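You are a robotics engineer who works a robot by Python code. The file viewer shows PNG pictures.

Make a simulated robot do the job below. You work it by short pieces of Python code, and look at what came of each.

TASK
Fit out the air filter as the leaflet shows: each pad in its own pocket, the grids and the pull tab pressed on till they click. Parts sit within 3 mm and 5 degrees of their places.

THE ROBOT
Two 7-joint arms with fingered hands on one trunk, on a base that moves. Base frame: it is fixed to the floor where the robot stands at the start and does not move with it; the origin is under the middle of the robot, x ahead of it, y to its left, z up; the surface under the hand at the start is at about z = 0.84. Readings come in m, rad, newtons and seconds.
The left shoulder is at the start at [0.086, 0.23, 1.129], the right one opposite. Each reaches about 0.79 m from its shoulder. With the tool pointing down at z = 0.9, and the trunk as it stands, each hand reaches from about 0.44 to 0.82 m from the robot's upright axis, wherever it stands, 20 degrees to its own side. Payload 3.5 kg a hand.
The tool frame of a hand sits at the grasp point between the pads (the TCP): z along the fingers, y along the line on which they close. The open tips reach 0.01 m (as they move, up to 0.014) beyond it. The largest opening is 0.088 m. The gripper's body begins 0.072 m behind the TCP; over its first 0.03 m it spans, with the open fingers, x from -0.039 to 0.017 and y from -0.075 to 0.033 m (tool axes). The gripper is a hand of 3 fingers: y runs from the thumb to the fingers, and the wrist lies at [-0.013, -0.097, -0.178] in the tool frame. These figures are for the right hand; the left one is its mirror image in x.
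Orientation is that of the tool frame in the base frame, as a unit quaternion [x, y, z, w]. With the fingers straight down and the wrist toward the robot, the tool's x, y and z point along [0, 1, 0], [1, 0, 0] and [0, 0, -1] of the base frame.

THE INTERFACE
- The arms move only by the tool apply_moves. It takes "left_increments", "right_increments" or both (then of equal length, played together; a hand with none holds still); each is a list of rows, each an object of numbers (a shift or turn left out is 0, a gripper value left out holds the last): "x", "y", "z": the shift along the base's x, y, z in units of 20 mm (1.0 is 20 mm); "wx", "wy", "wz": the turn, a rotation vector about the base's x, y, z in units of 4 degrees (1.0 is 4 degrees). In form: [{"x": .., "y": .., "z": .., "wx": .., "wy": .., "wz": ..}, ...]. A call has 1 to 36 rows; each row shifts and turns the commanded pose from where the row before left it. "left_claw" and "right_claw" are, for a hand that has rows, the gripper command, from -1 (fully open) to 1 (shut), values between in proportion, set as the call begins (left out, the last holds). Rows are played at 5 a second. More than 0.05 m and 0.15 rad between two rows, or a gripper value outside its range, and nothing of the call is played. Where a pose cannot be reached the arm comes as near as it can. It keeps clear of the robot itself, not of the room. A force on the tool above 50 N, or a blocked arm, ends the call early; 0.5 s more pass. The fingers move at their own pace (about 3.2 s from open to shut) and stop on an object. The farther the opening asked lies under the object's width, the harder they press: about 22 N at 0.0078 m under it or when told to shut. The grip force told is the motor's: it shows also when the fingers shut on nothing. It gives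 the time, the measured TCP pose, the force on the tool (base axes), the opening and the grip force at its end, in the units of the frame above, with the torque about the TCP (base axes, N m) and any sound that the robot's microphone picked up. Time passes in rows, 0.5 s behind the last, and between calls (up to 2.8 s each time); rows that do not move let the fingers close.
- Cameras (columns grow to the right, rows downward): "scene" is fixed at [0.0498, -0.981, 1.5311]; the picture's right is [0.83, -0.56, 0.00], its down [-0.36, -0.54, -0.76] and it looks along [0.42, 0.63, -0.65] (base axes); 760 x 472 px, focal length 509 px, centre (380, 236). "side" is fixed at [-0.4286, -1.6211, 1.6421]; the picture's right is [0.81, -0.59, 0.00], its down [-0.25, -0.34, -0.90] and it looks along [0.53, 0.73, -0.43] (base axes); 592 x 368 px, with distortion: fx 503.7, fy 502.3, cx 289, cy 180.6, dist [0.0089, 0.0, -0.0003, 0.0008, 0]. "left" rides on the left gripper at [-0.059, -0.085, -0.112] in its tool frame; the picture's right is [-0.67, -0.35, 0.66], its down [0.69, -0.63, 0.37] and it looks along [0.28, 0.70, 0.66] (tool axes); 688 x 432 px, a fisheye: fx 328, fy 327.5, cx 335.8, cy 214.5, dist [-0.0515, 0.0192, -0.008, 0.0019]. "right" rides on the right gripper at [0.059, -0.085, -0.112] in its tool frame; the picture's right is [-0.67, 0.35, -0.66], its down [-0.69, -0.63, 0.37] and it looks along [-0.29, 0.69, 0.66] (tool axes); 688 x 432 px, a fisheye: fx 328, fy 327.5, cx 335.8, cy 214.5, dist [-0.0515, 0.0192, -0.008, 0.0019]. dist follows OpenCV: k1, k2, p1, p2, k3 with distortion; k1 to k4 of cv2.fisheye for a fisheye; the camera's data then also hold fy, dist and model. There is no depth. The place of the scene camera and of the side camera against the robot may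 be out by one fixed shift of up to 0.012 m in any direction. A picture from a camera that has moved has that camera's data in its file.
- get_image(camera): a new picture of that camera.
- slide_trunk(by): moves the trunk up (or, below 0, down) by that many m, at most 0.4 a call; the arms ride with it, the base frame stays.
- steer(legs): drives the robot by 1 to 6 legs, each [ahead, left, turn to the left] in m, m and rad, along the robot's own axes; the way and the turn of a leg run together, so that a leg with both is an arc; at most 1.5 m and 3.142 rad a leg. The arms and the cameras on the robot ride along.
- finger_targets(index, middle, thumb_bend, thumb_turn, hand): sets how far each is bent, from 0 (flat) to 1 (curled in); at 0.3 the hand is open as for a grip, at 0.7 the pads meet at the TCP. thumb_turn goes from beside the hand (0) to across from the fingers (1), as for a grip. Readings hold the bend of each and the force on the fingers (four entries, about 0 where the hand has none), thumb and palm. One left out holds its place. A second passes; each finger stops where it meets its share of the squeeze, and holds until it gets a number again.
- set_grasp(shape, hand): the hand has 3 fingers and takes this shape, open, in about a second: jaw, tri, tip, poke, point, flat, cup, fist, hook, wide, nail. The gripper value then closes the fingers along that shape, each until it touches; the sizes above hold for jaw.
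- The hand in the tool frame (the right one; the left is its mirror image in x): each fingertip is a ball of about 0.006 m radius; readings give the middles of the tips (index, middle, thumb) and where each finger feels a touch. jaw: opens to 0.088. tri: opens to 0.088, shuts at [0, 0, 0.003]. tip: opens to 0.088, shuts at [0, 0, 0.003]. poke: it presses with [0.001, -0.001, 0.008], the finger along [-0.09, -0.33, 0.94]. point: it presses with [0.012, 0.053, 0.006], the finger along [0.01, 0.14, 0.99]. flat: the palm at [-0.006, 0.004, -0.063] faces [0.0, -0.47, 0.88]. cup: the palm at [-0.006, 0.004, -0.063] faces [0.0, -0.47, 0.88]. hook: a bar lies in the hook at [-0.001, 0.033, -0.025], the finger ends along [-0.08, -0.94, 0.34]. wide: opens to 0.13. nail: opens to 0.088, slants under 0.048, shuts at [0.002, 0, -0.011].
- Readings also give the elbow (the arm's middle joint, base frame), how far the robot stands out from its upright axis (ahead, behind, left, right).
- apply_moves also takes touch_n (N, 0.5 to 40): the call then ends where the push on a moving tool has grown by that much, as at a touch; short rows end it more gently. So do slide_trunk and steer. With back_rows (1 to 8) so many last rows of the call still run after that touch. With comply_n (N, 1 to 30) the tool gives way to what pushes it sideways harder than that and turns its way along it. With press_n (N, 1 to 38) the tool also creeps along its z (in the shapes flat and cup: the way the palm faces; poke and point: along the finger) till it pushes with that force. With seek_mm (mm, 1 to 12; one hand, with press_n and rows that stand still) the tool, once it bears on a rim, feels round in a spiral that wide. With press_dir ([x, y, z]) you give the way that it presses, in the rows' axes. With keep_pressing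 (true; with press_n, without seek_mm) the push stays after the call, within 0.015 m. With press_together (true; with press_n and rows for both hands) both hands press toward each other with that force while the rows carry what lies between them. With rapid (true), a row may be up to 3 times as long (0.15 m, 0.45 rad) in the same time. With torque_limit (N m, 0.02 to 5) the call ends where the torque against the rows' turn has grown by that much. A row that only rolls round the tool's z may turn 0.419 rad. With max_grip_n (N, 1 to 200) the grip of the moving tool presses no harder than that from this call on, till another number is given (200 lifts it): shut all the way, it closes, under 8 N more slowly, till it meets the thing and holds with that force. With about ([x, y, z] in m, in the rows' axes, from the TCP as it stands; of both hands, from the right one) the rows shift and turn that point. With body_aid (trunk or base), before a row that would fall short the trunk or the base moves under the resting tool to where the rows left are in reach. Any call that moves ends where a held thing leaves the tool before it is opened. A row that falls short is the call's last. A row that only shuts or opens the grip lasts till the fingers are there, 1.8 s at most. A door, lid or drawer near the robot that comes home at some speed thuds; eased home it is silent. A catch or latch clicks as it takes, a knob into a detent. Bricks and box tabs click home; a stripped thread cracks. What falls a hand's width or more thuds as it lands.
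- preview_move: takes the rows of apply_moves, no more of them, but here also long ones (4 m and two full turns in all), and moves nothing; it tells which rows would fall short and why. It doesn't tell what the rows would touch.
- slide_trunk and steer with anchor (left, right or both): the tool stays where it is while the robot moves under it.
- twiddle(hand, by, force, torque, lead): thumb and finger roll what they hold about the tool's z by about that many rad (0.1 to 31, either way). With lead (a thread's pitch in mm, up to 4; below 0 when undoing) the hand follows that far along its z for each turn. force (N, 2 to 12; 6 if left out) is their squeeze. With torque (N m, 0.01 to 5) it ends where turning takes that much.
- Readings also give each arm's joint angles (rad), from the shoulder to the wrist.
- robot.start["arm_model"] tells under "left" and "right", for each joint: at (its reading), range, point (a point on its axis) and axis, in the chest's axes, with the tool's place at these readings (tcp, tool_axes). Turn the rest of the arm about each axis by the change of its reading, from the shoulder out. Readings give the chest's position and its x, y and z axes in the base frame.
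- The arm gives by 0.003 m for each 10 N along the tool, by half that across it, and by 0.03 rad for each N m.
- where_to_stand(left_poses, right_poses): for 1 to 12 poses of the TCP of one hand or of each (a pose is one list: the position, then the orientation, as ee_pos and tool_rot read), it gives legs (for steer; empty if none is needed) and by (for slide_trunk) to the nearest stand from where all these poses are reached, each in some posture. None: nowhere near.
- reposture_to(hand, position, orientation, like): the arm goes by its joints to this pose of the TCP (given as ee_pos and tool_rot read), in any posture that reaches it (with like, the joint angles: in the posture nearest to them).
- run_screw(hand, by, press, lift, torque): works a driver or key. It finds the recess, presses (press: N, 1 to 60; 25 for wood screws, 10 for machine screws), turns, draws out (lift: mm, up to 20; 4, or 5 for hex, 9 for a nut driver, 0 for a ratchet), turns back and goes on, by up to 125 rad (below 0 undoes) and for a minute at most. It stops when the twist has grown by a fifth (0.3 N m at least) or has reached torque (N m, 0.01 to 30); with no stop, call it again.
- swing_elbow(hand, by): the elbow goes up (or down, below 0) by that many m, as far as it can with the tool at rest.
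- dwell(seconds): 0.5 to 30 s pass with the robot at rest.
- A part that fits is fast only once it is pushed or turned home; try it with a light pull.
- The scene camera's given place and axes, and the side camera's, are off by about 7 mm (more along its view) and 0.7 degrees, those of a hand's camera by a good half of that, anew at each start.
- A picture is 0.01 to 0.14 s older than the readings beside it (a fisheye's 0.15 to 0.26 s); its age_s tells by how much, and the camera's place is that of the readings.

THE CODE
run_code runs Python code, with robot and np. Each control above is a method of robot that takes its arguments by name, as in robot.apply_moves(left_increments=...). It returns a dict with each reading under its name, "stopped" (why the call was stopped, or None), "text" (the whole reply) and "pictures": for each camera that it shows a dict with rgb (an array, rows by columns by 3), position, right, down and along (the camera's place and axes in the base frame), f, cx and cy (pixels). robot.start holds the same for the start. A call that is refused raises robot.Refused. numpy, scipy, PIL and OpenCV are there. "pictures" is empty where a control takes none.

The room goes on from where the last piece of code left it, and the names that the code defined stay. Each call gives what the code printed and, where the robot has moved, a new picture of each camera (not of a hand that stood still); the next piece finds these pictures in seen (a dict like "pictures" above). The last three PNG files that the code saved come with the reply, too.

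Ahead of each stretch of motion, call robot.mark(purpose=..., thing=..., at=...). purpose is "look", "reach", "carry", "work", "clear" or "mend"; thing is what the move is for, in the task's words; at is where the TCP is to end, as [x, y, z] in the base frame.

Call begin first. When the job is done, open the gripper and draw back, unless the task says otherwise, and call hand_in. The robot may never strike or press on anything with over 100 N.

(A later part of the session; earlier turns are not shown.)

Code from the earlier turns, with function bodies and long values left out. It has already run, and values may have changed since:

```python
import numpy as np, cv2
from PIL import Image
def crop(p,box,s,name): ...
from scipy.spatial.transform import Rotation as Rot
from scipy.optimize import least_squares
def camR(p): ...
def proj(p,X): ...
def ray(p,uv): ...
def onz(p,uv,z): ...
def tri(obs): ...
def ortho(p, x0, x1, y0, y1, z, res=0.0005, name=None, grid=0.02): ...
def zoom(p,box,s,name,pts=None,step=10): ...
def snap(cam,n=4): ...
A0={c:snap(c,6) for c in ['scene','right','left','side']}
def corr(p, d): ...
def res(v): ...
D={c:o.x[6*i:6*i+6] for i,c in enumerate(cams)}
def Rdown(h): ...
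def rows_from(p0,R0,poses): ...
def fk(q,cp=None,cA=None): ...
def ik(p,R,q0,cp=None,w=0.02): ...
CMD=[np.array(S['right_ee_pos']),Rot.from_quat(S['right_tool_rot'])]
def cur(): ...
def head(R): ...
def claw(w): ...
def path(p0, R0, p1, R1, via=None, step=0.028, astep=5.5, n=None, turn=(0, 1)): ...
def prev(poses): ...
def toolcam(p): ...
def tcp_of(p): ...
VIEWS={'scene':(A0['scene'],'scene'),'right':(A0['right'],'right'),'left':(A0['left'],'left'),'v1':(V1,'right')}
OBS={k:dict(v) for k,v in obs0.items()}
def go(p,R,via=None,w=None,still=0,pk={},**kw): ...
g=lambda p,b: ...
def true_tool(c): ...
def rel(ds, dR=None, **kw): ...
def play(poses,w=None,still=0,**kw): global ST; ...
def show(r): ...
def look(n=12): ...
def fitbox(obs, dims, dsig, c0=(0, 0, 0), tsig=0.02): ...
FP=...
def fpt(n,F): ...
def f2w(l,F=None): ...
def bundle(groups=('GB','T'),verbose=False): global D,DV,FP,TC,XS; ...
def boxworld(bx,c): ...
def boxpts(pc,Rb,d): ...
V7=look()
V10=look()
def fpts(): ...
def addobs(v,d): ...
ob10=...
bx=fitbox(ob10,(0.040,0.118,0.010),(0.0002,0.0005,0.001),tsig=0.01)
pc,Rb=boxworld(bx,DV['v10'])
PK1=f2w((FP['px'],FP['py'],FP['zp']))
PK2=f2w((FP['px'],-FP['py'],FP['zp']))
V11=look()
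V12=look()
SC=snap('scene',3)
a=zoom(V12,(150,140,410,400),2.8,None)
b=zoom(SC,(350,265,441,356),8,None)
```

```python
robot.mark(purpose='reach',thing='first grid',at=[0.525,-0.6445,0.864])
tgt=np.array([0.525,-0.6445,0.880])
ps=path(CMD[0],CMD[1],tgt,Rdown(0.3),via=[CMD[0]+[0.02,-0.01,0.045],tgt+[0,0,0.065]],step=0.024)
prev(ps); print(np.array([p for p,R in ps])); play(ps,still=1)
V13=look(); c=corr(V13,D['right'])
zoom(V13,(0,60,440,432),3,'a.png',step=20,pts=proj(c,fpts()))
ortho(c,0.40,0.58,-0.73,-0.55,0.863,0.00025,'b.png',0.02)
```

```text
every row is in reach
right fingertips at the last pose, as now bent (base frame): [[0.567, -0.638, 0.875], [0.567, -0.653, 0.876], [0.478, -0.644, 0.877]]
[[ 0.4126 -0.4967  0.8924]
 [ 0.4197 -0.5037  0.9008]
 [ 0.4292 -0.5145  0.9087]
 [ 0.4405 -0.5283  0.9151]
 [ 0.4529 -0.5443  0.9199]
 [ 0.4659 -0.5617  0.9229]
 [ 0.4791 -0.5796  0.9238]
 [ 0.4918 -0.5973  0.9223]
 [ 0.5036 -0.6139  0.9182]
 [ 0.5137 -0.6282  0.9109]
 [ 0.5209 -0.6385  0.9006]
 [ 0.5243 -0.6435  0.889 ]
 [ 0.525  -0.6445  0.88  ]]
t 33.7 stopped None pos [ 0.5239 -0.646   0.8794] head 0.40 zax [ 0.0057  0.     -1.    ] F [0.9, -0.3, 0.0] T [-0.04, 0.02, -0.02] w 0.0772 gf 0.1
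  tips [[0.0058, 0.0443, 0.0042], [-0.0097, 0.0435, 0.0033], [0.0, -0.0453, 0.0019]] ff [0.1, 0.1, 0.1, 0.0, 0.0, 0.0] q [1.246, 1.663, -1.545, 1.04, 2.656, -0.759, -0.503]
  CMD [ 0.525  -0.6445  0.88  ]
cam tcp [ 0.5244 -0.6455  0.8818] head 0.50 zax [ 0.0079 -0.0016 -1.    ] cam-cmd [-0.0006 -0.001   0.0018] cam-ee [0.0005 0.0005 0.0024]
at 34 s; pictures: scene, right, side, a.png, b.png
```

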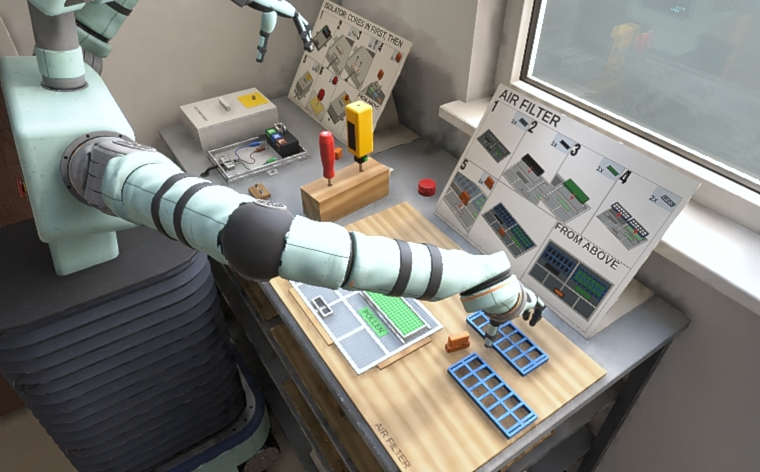

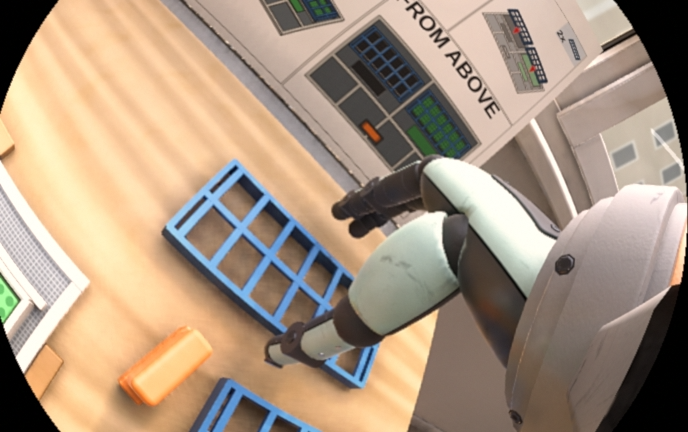

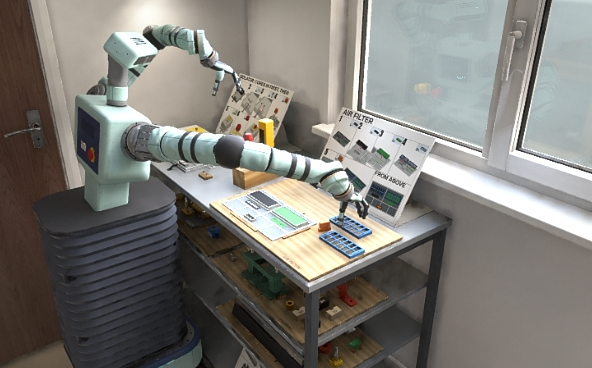

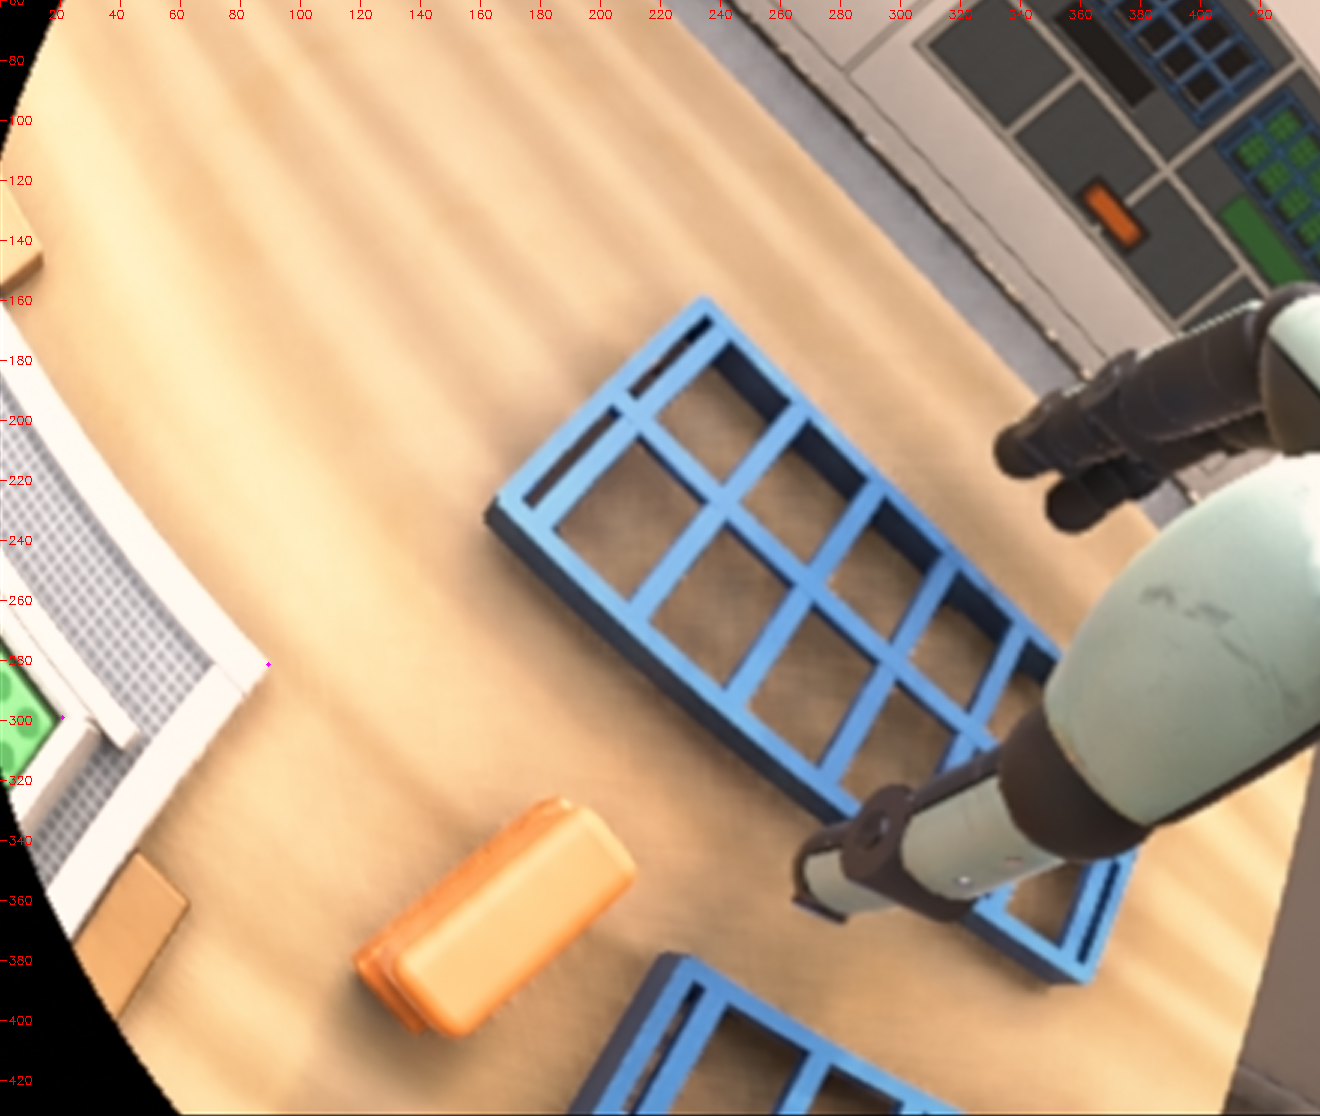

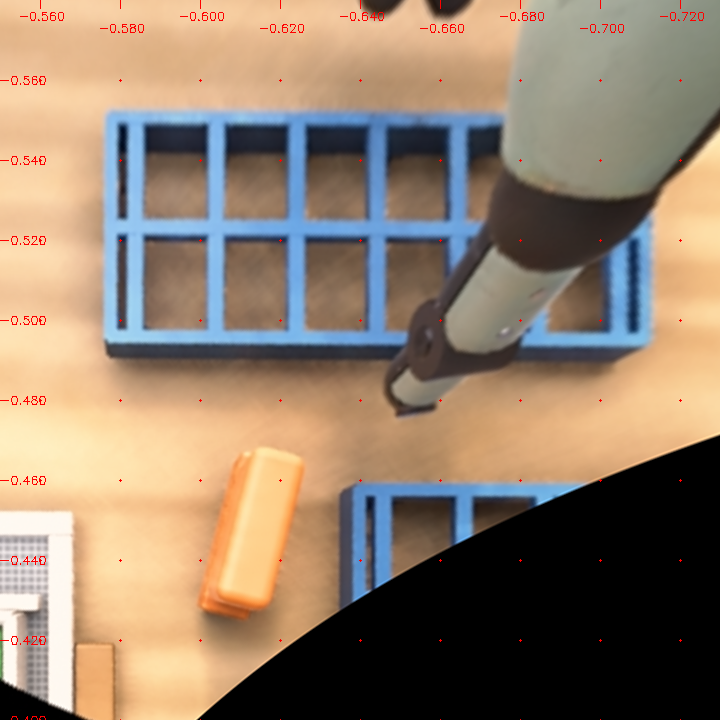

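```python
r=rel([(0.0006,0.0002,-0.004),(0.0006,0.0002,-0.0055),(0,0,-0.004),(0,0,-0.002),(0,0,-0.001),(0,0,-0.0006)],touch_n=2.5)
r=rel([(0,0,0.0007 if r['stopped'] else 0)],w=0.0,still=2,max_grip_n=16)
V14=look()
zoom(V14,(20,120,420,432),3.3,'a.png',step=20,pts=proj(corr(V14,D['right']),fpts()))
```

```text
t 35.4 stopped None pos [ 0.5246 -0.6434  0.8623] head 0.32 zax [ 0.0057 -0.0028 -1.    ] F [0.3, -0.3, 0.5] T [-0.02, -0.02, 0.0] w 0.0772 gf 0.0
  tips [[0.0058, 0.0443, 0.0042], [-0.0097, 0.0435, 0.0033], [0.0, -0.0453, 0.0019]] ff [0.0, 0.0, 0.0, 0.1, 0.0, 0.0] q [1.103, 1.627, -1.389, 1.021, 2.604, -0.745, -0.497]
  CMD [ 0.5262 -0.6441  0.8629]
t 37.4 stopped None pos [ 0.5244 -0.6435  0.8623] head 0.41 zax [ 0.0057 -0.0028 -1.    ] F [0.0, -0.1, 0.4] T [-0.01, -0.01, 0.0] w 0.0499 gf 16.4
  tips [[0.005, 0.0334, 0.0036], [-0.0103, 0.0328, 0.0035], [0.0006, -0.0309, 0.0022]] ff [9.7, 6.1, 0.0, 0.0, 15.8, 0.0] q [1.103, 1.627, -1.389, 1.021, 2.606, -0.745, -0.497]
  >> left_mean force: [-0.08, -0.06, -0.08]
  >> right_mean force: [0.04, 0.18, 0.19]
  >> right_touch: [[0.005, 0.0302, 0.0027], [-0.0104, 0.0294, 0.0032], [0.0, -0.027, 0.003]]
  CMD [ 0.5262 -0.6441  0.8629]
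cam tcp [ 0.5274 -0.6432  0.8622] head 0.55 zax [ 0.0068 -0.0019 -1.    ] cam-cmd [ 0.0012  0.0009 -0.0007] cam-ee [ 0.003   0.0003 -0.0001]
at 37 s; pictures: scene, right, side, a.png
```

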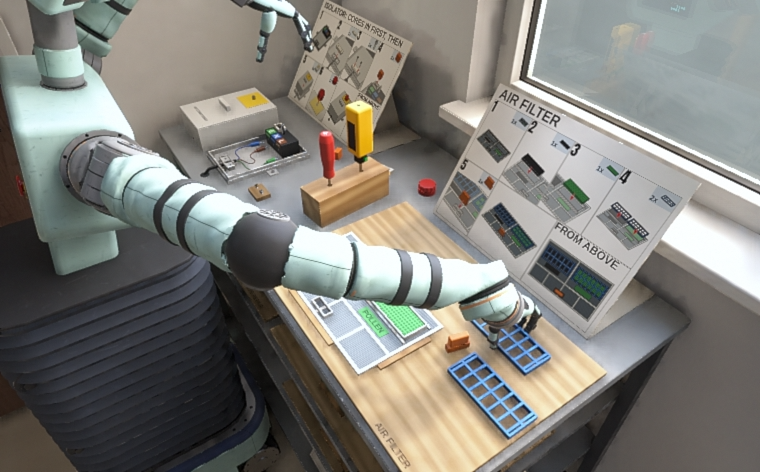

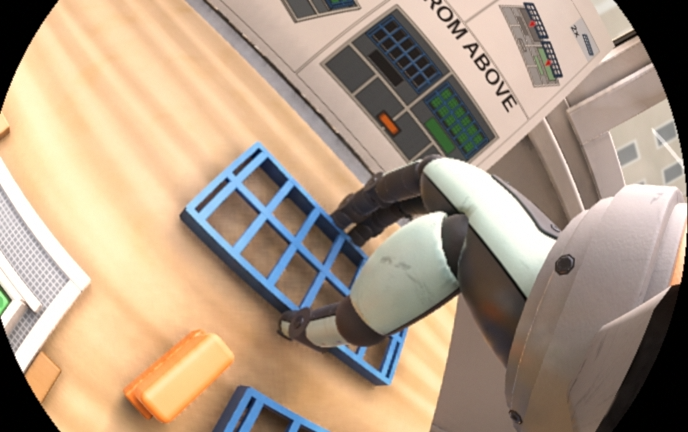

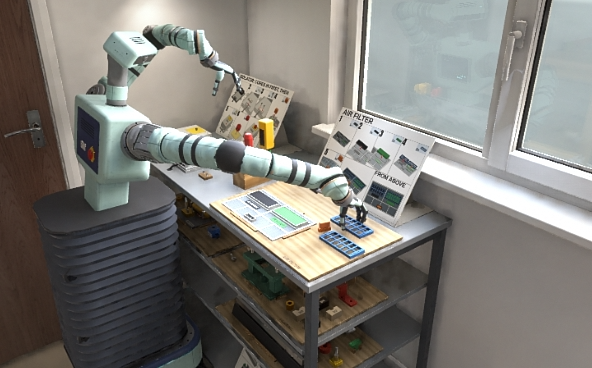

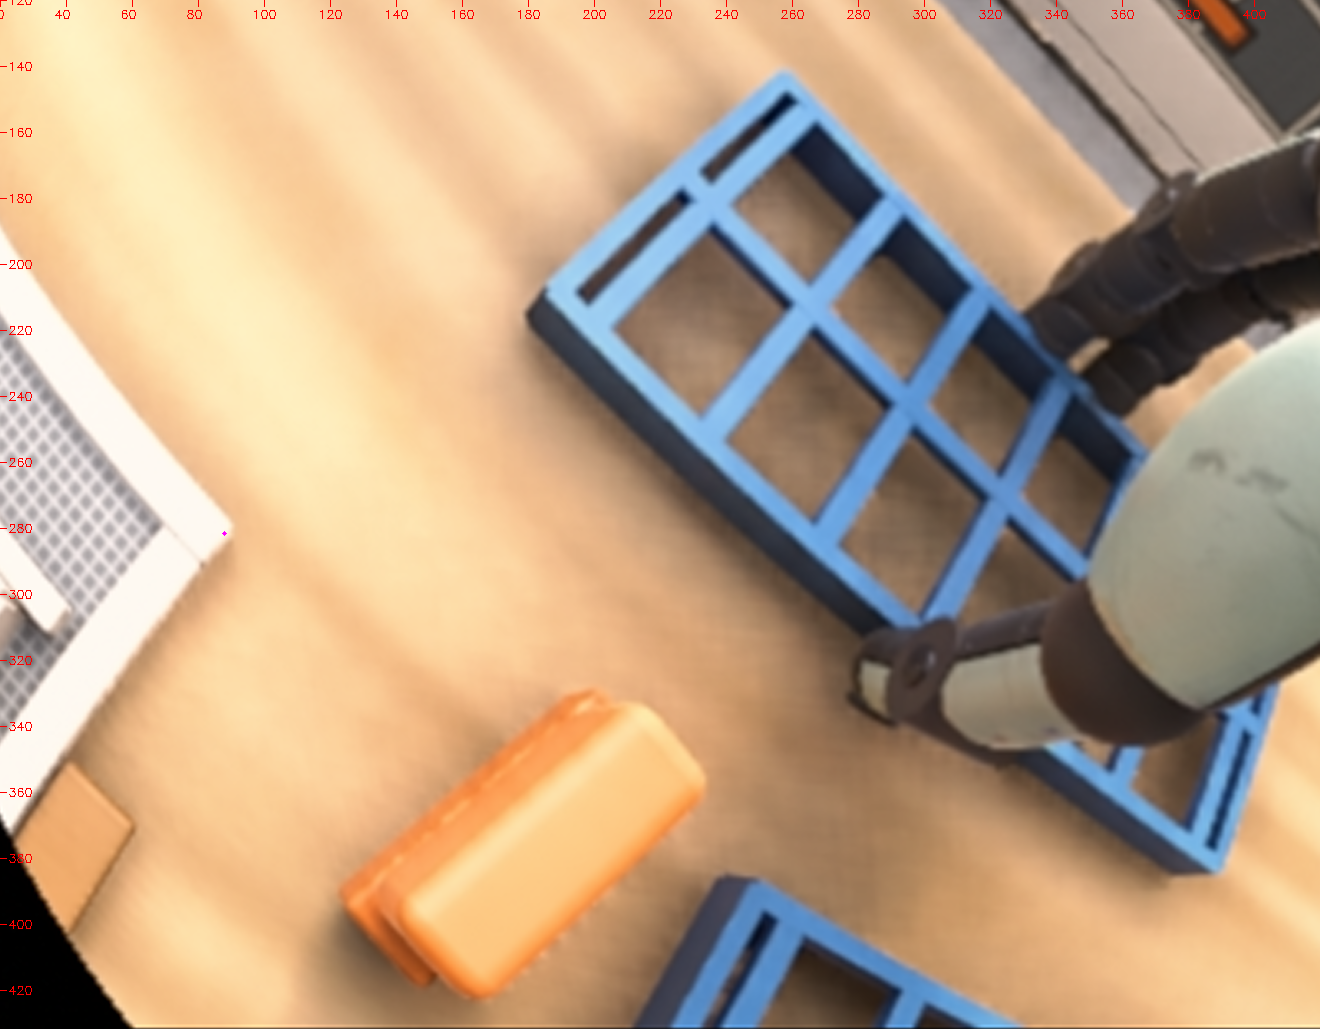

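```python
GD=(0.058,0.136,0.010)
ob=[((1,1,0),(257.7,140.7)),((-1,1,0),(185,207.6)),((-1,1,1),(179.2,215.8)),((-1,-1,0),(389.8,384.6)),((-1,-1,1),(375.5,385)),
    ((0,60/68,0),(235.5,183)),((0,40/68,0),(266,212.7)),((0,20/68,0),(295.7,242)),((0,0,0),(323.6,270))]
bx=fitbox(ob,GD,(0.001,0.0002,0.001),tsig=0.015)
tgt=np.array([PK1[0]-bx[0],PK1[1]-bx[1],0.885]); hd=np.degrees(FP['yaw']-bx[5])-0.15; print(tgt,hd)
robot.mark(purpose='carry',thing='first grid',at=[float(tgt[0]),float(tgt[1]),0.876])
ps=path(CMD[0],CMD[1],tgt,Rdown(hd),via=[CMD[0]+[0,0,0.085],CMD[0]+[-0.02,0.08,0.08],tgt+[0.005,-0.01,0.04]],step=0.028,turn=(0.1,0.95))
prev(ps); print(np.array([p for p,R in ps])[:8]); play(ps,still=1)
V15=look(); c=corr(V15,D['right'])
zoom(V15,(140,120,430,420),4.3,'b.png',pts=proj(c,fpts()))
```

```text
centre [ 0.0025 -0.001  -0.0019] rot deg [-0.7485 -0.1428 -1.9753] dims [0.0571 0.136  0.0098] res [-0.1  0.8 -0.5 -0.3 -0.7  0.2 -0.7 -0.2  0.4 -0.2  0.7 -0.6  0.1  0.2  0.1  0.4  0.6 -0.2]
[ 0.4009 -0.3425  0.885 ] 1.6430508280587766
every row is in reach
right fingertips at the last pose, as now bent (base frame): [[0.432, -0.336, 0.881], [0.433, -0.351, 0.881], [0.368, -0.343, 0.882]]
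[[ 0.5261 -0.6436  0.8732]
 [ 0.5253 -0.6409  0.8869]
 [ 0.523  -0.6333  0.9021]
 [ 0.5182 -0.6189  0.915 ]
 [ 0.5112 -0.5996  0.9236]
 [ 0.5029 -0.5774  0.9285]
 [ 0.4936 -0.5538  0.9307]
 [ 0.4836 -0.5292  0.9312]]
t 42.2 stopped None pos [ 0.3995 -0.3419  0.8842] head 1.62 zax [ 0.0027  0.0057 -1.    ] F [-0.2, 0.0, -0.1] T [0.01, 0.02, -0.03] w 0.0492 gf 15.7
  tips [[0.005, 0.0334, 0.0036], [-0.0103, 0.0328, 0.0035], [0.0006, -0.0309, 0.0022]] ff [9.6, 6.1, 0.0, 0.1, 15.8, 0.0] q [1.117, 1.962, -1.297, 2.471, 1.03, -0.845, 1.487]
  >> right_touch: [[0.0049, 0.0301, 0.0029], [-0.0103, 0.0301, 0.0035], [-0.0001, -0.0259, 0.0018]]
  CMD [ 0.4009 -0.3425  0.885 ]
cam tcp [ 0.4004 -0.341   0.8838] head 1.73 zax [ 0.0034  0.0062 -1.    ] cam-cmd [-0.0005  0.0015 -0.0012] cam-ee [ 0.0009  0.0009 -0.0004]
at 42 s; pictures: scene, right, side, b.png
```

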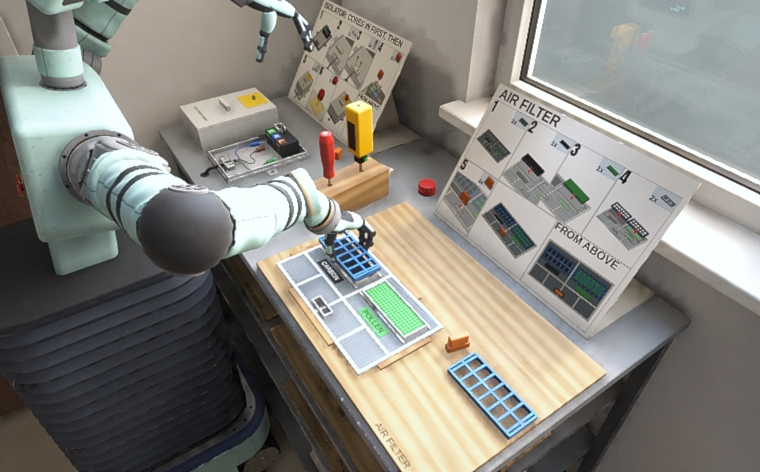

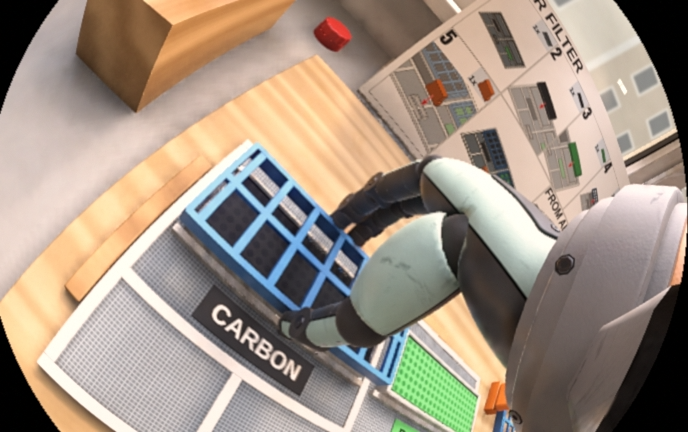

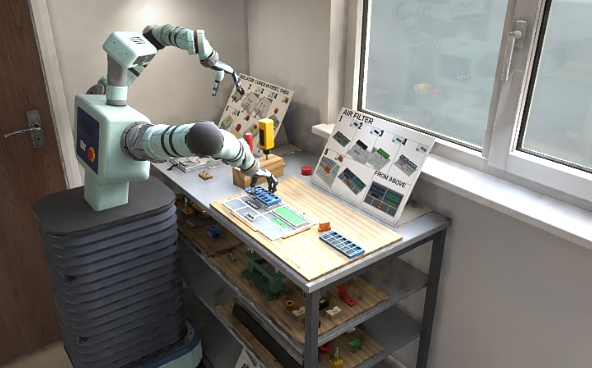

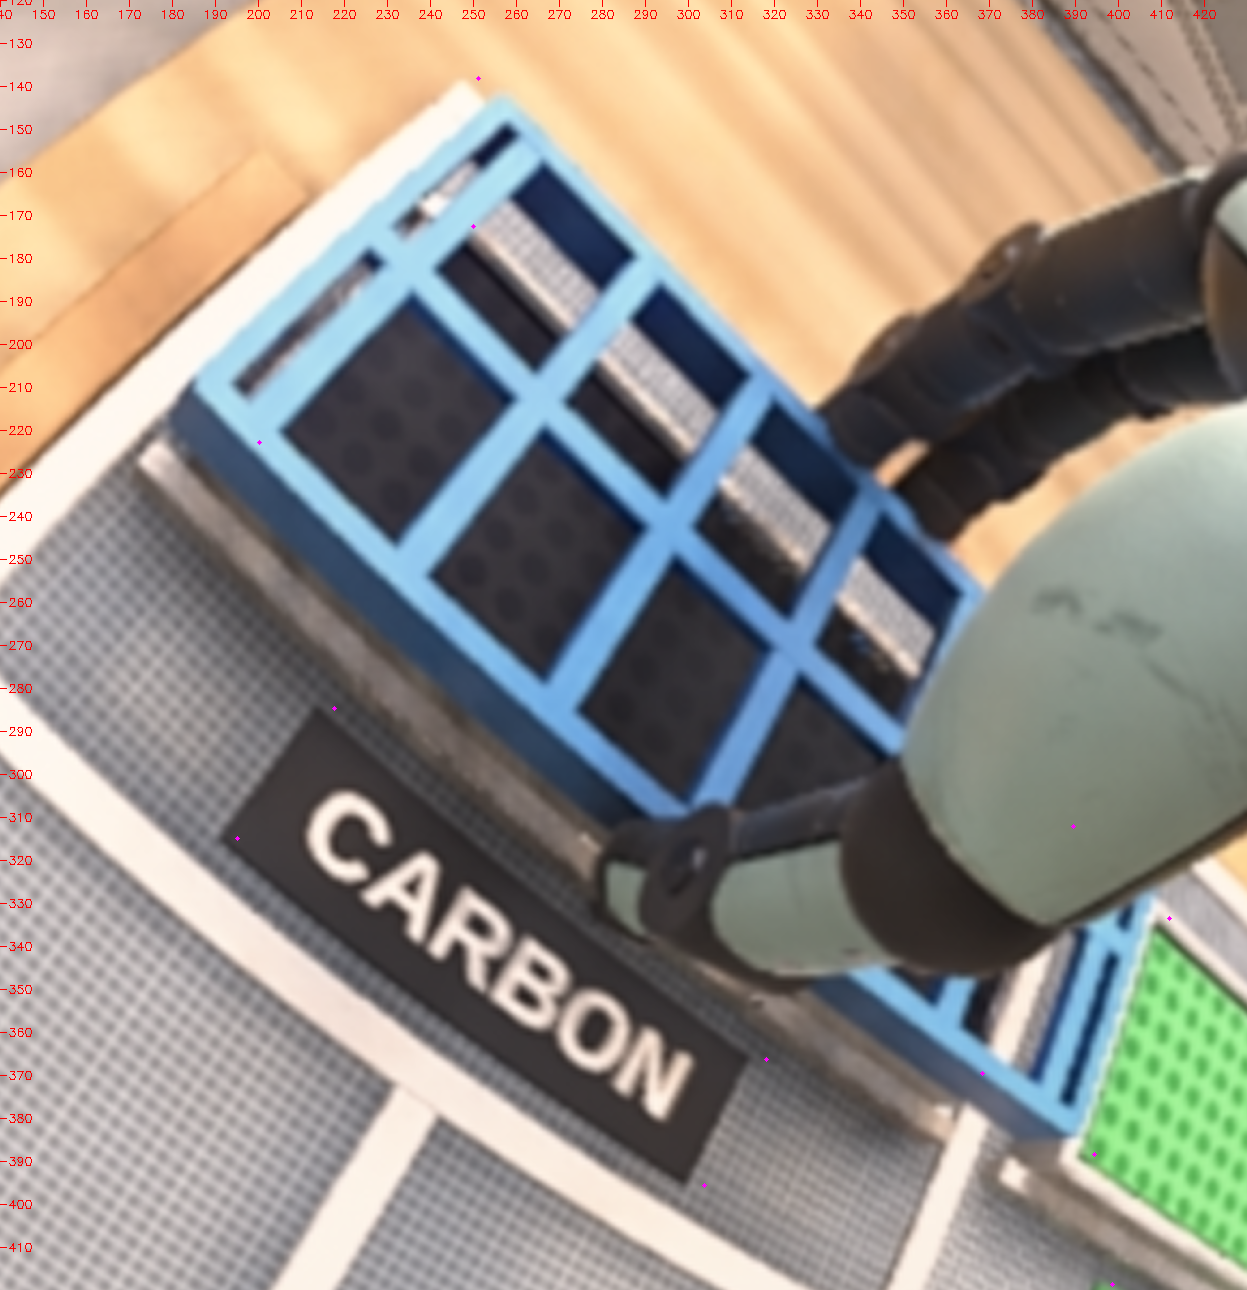

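```python
def pnp(V,ob):
    X=np.array([fpt(n,FP) if isinstance(n,str) else n for n in ob]); U=np.array(list(ob.values()))
    f=lambda d:np.r_[((proj(corr(V,D['right']+d),X)-U)/0.4).ravel(),d/np.array([.0012]*3+[.003]*3)]
    o=least_squares(f,np.zeros(6),x_scale=0.001); c=corr(V,D['right']+o.x); p,R=true_tool(c)
    print('pnp d',o.x,'res',np.round(o.fun[:-6]*0.4,1)); print(' tool',p,'head %.2f'%head(R),R.as_matrix()[:,2]); return c
c15=pnp(V15,dict(F1=(248,138.3),L1=(213.5,284.2),L2=(190.8,315),L3=(299.3,395.8),L4=(314.2,366.2),Q2=(390.2,388.8),Q1=(408.8,334)))
ob=[((1,1,0),(257.2,141.3)),((-1,1,0),(184.8,208.5)),((-1,1,1),(179,216.5)),((-1,-1,0),(389.8,384.6)),((-1,-1,1),(375.5,385)),
    ((0,60/68,0),(235.5,183)),((0,40/68,0),(265.8,213)),((0,20/68,0),(295.7,242.5)),((0,0,0),(324,270.3))]
bx=fitbox(ob,GD,(0.001,0.0002,0.001),tsig=0.015); pc,Rb=boxworld(bx,c15); print('now',pc,Rb.as_euler('xyz',degrees=True),PK1)
L5=snap('left',12); SC5=snap('scene',3)
def gridpts(pc,Rb,d): return np.r_[boxpts(pc,Rb,d),[pc+Rb.apply([0,y,0]) for y in np.arange(-0.06,0.061,0.02)]]
B=gridpts(pc,Rb,bx[6:]); PP=np.array([fpt(n,FP) for n in ('F1','L1','L2','L3','L4')])
a=zoom(L5,(588,130,688,260),7,None,pts=proj(corr(L5,D['left']),np.r_[B,PP])); b=zoom(SC5,(310,215,395,306),10,None,pts=proj(DV['scene'],np.r_[B,PP]))
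Image.fromarray(np.hstack([a,b])).save('a.png')
```

```text
pnp d [ 0.0018 -0.0002  0.0001 -0.0002  0.0017 -0.0018] res [-0.  -0.1 -0.1  0.4  0.1 -0.4  0.1 -0.1 -0.2  0.2  0.4  0.1 -0.3 -0.1]
 tool [ 0.4013 -0.3423  0.8852] head 1.75 [ 0.004   0.0038 -1.    ]
centre [ 0.0024 -0.0011 -0.0019] rot deg [-0.6451 -0.0476 -1.7832] dims [0.0571 0.136  0.0099] res [ 0.1  0.4 -0.4 -0.5 -0.7  0.3 -0.6 -0.2  0.5 -0.2  0.5 -0.2  0.2  0.4  0.1  0.3  0.2 -0.2]
now [ 0.4038 -0.3434  0.8832] [-0.4259 -0.2865 -0.0308] [ 0.4034 -0.3436  0.868 ]
at 42 s; pictures: a.png
```

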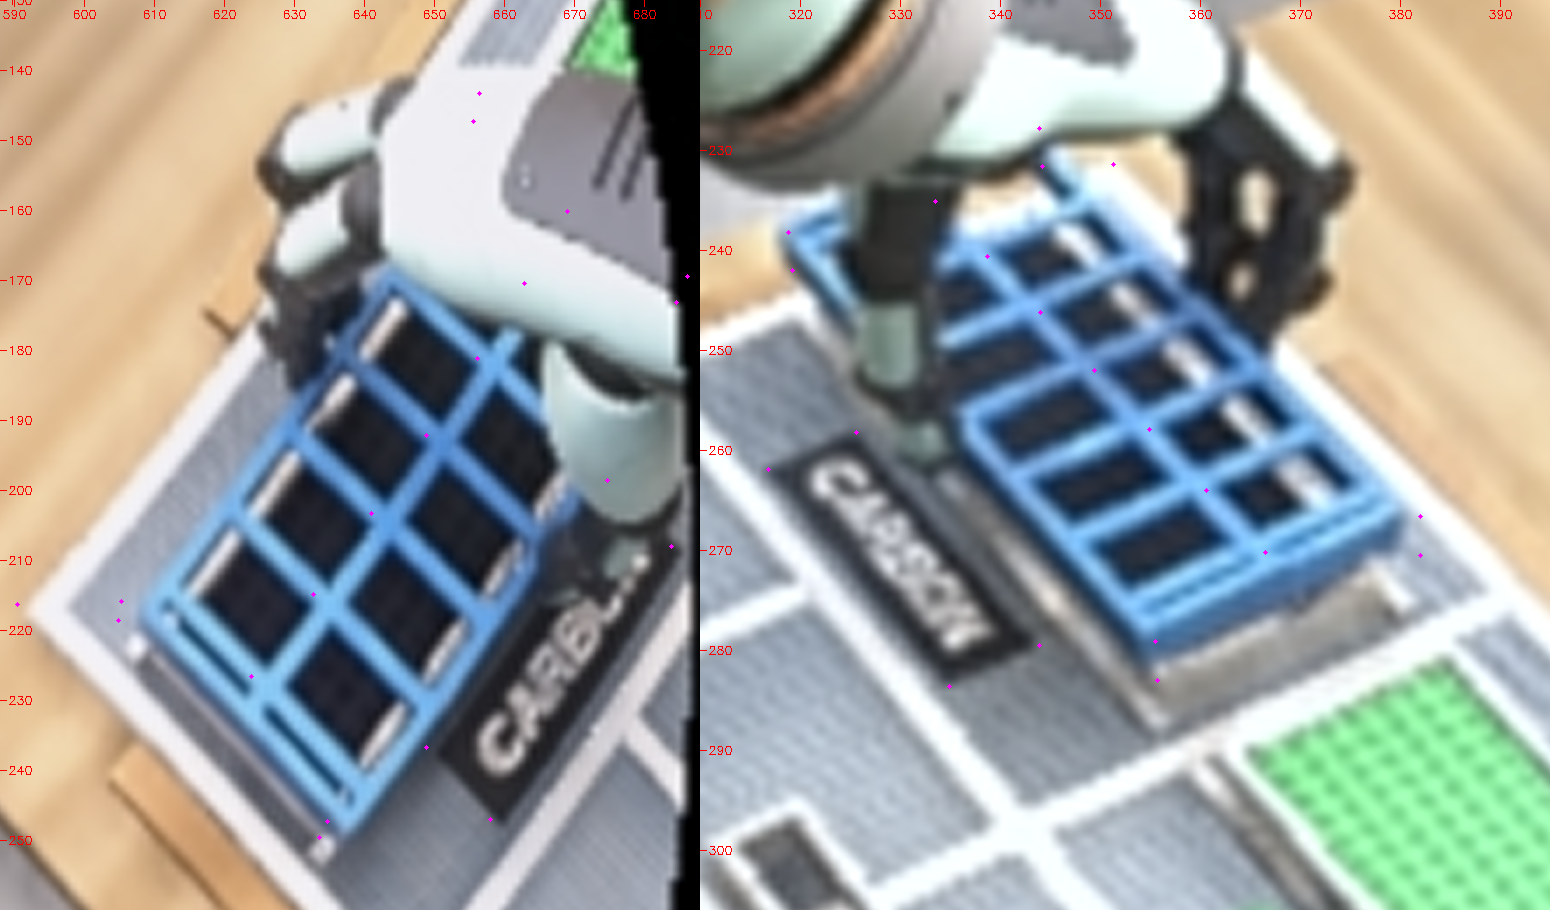

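```python
def pnpx(V,cam,ob,s=(.002,.004)):
    X=np.array([fpt(n,FP) for n in ob]); U=np.array(list(ob.values()))
    f=lambda d:np.r_[((proj(corr(V,D[cam]+d),X)-U)/0.3).ravel(),d/np.array([s[0]]*3+[s[1]]*3)]
    o=least_squares(f,np.zeros(6),x_scale=0.001); return corr(V,D[cam]+o.x)
print('left shift',cv2.phaseCorrelate(g(A0['left'],(500,230,628,326)),g(L5,(500,230,628,326))))
cL=DV['left']
def jointfit(views,x0,dsig=(0.002,0.002,0.001)):
    def f(x):
        R=Rot.from_rotvec(x[3:6]); r=[]
        for c,s_,obs in views:
            for s,uv in obs:
                l=[s[0]*x[6]/2,s[1]*x[7]/2,-s[2]*x[8]] if isinstance(s,tuple) else [0,s*x[9],0]
                r+=list((proj(c,x[:3]+R.apply(l))-uv)/s_)
        return np.r_[r,(x[6:9]-x0[6:9])/np.array(dsig),(x[9]-0.02)/0.0003]
    o=least_squares(f,np.r_[x0,0.02],x_scale=0.001)
    print('centre',o.x[:3],'rot',np.degrees(o.x[3:6]),'dims',o.x[6:],'\n res',np.round(o.fun,1)); return o.x
obR=ob[:5]+[(3,(235.5,183)),(2,(265.8,213)),(1,(295.7,242.5)),(0,(324,270.3))]
obS=[(2,(338.5,239.9)),(1,(343.6,245.3)),(0,(348.9,251.1)),(-1,(354.3,256.8)),(-2,(360,262.8)),((1,-1,0),(380.3,265.3)),((-1,-1,0),(354.5,277.3)),((-1,1,0),(318,237.8))]
obL=[(3,(624.9,228.6)),(2,(634.4,216.9)),(1,(643,205.3)),(0,(651,194)),((1,1,0),(607.8,217)),((-1,1,0),(637,248))]
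gx=jointfit([(c15,0.4,obR),(DV['scene'],0.35,obS),(cL,0.4,obL)],np.r_[pc,0,0,0,0.057,0.135,0.01])
B=gridpts(gx[:3],Rot.from_rotvec(gx[3:6]),gx[6:9])
a=zoom(L5,(588,160,688,260),9,None,pts=proj(cL,np.r_[B,PP])); b=zoom(SC5,(310,220,395,295),12,None,pts=proj(DV['scene'],np.r_[B,PP]))
Image.fromarray(np.hstack([a,b])).save('a.png')
ortho(DV['v7'],0.365,0.445,-0.42,-0.27,FP['zp'],0.000125,'b.png',0.01)
```

```text
left shift ((0.33824172340629843, -0.1023712420943994), 0.9737065980831782)
centre [ 0.4024 -0.3425  0.8851] rot [-0.7696 -0.7034 -0.1644] dims [0.056  0.1338 0.0099 0.0198] 
 res [ 0.6  1.7 -0.9 -1.1 -1.2  1.2 -1.  -0.7  1.3 -0.8 -0.2 -1.7 -0.5 -0.1 -0.3  0.1  0.7 -0.7 -1.7  0.3 -1.4  0.7 -1.3  0.4 -1.1  0.7 -1.3  0.7  0.4
  0.5 -0.5  1.4  1.3  0.2  2.2 -2.1  0.7 -2.1  0.1 -1.8 -0.4 -1.7 -0.4 -0.4 -0.8  0.5 -0.5 -0.6 -0.1 -0.6]
at 42 s; pictures: a.png, b.png
```

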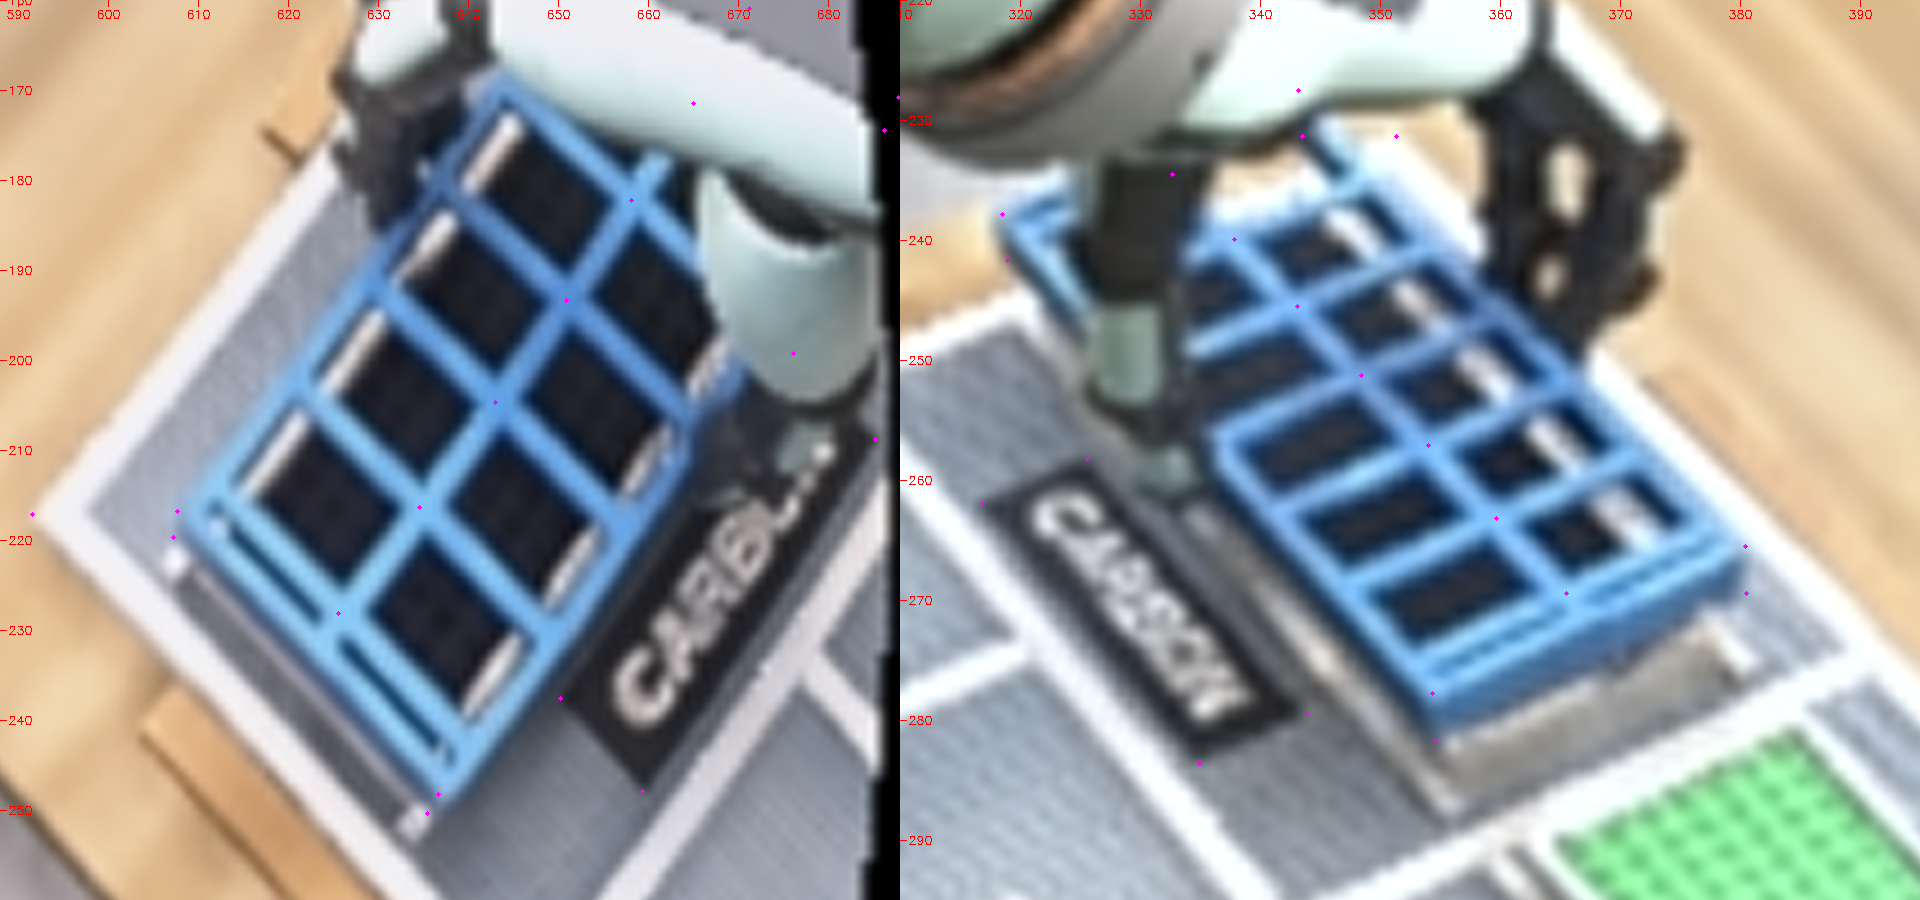

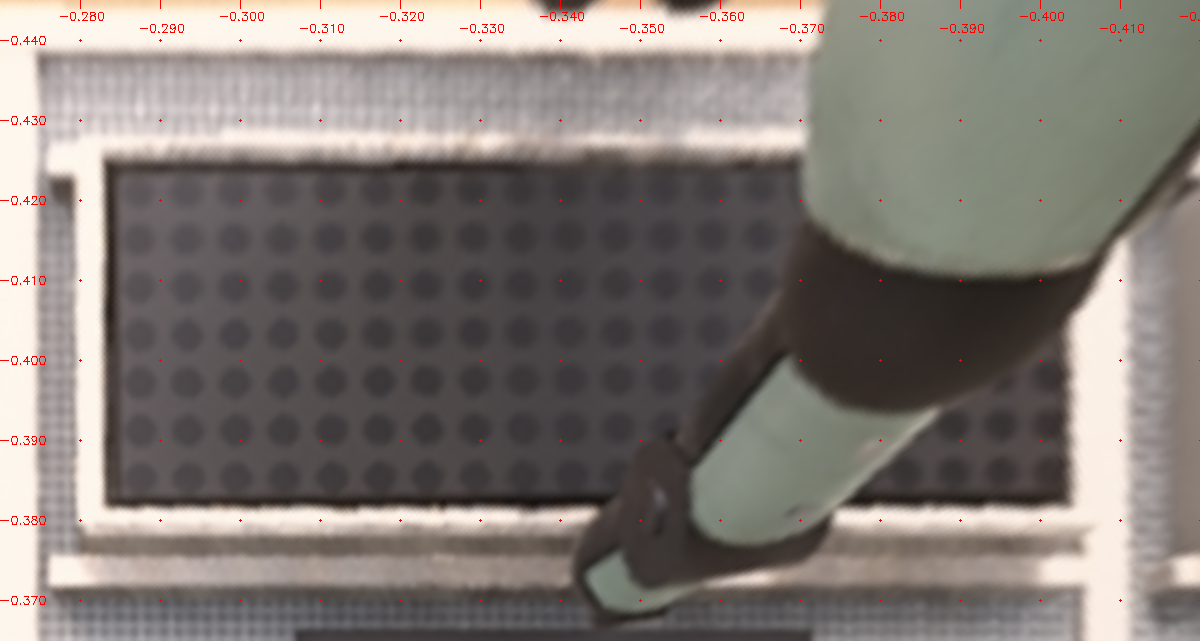

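```python
z0=CMD[0][2]
r=rel([(0.0003,-0.0004,-0.002),(0.0003,-0.0004,-0.002)]+[(0,0,-0.0012)]*11,touch_n=3)
print('went',z0-CMD[0][2])
V16=look(); SC=snap('scene',3)
a=zoom(V16,(150,120,430,410),3.3,None,pts=proj(corr(V16,D['right']),fpts())); b=zoom(SC,(310,215,395,302),11,None)
Image.fromarray(np.hstack([a[:957],b[:957]])).save('a.png')
```

```text
t 45.1 stopped stopped in row 12 (right hand): the force on the tool changed by as much as was asked; the commanded pose now lies on the row's line, as far along as the tool got pos [ 0.4009 -0.3445  0.8723] head 1.62 zax [ 0.0027  0.0057 -1.    ] F [0.1, -0.8, -0.4] T [0.0, 0.0, -0.02] w 0.0497 gf 15.7
  tips [[0.005, 0.0334, 0.0036], [-0.0103, 0.0328, 0.0035], [0.0006, -0.0309, 0.0022]] ff [9.6, 6.2, 0.0, 0.0, 15.7, 0.0] q [1.091, 1.936, -1.311, 2.456, 0.963, -0.836, 1.52]
  >> right_touch: [[0.0054, 0.0302, 0.0026], [-0.0103, 0.0297, 0.0031], [0.0, -0.0269, 0.0021]]
  >> heard: snap
  CMD [ 0.4015 -0.3433  0.8728]
went 0.0122000000000001
cam tcp [ 0.4017 -0.3429  0.8733] head 1.69 zax [ 0.0049  0.0067 -1.    ] cam-cmd [0.0002 0.0004 0.0005] cam-ee [0.0008 0.0016 0.001 ]
at 45 s; pictures: scene, right, side, a.png
```

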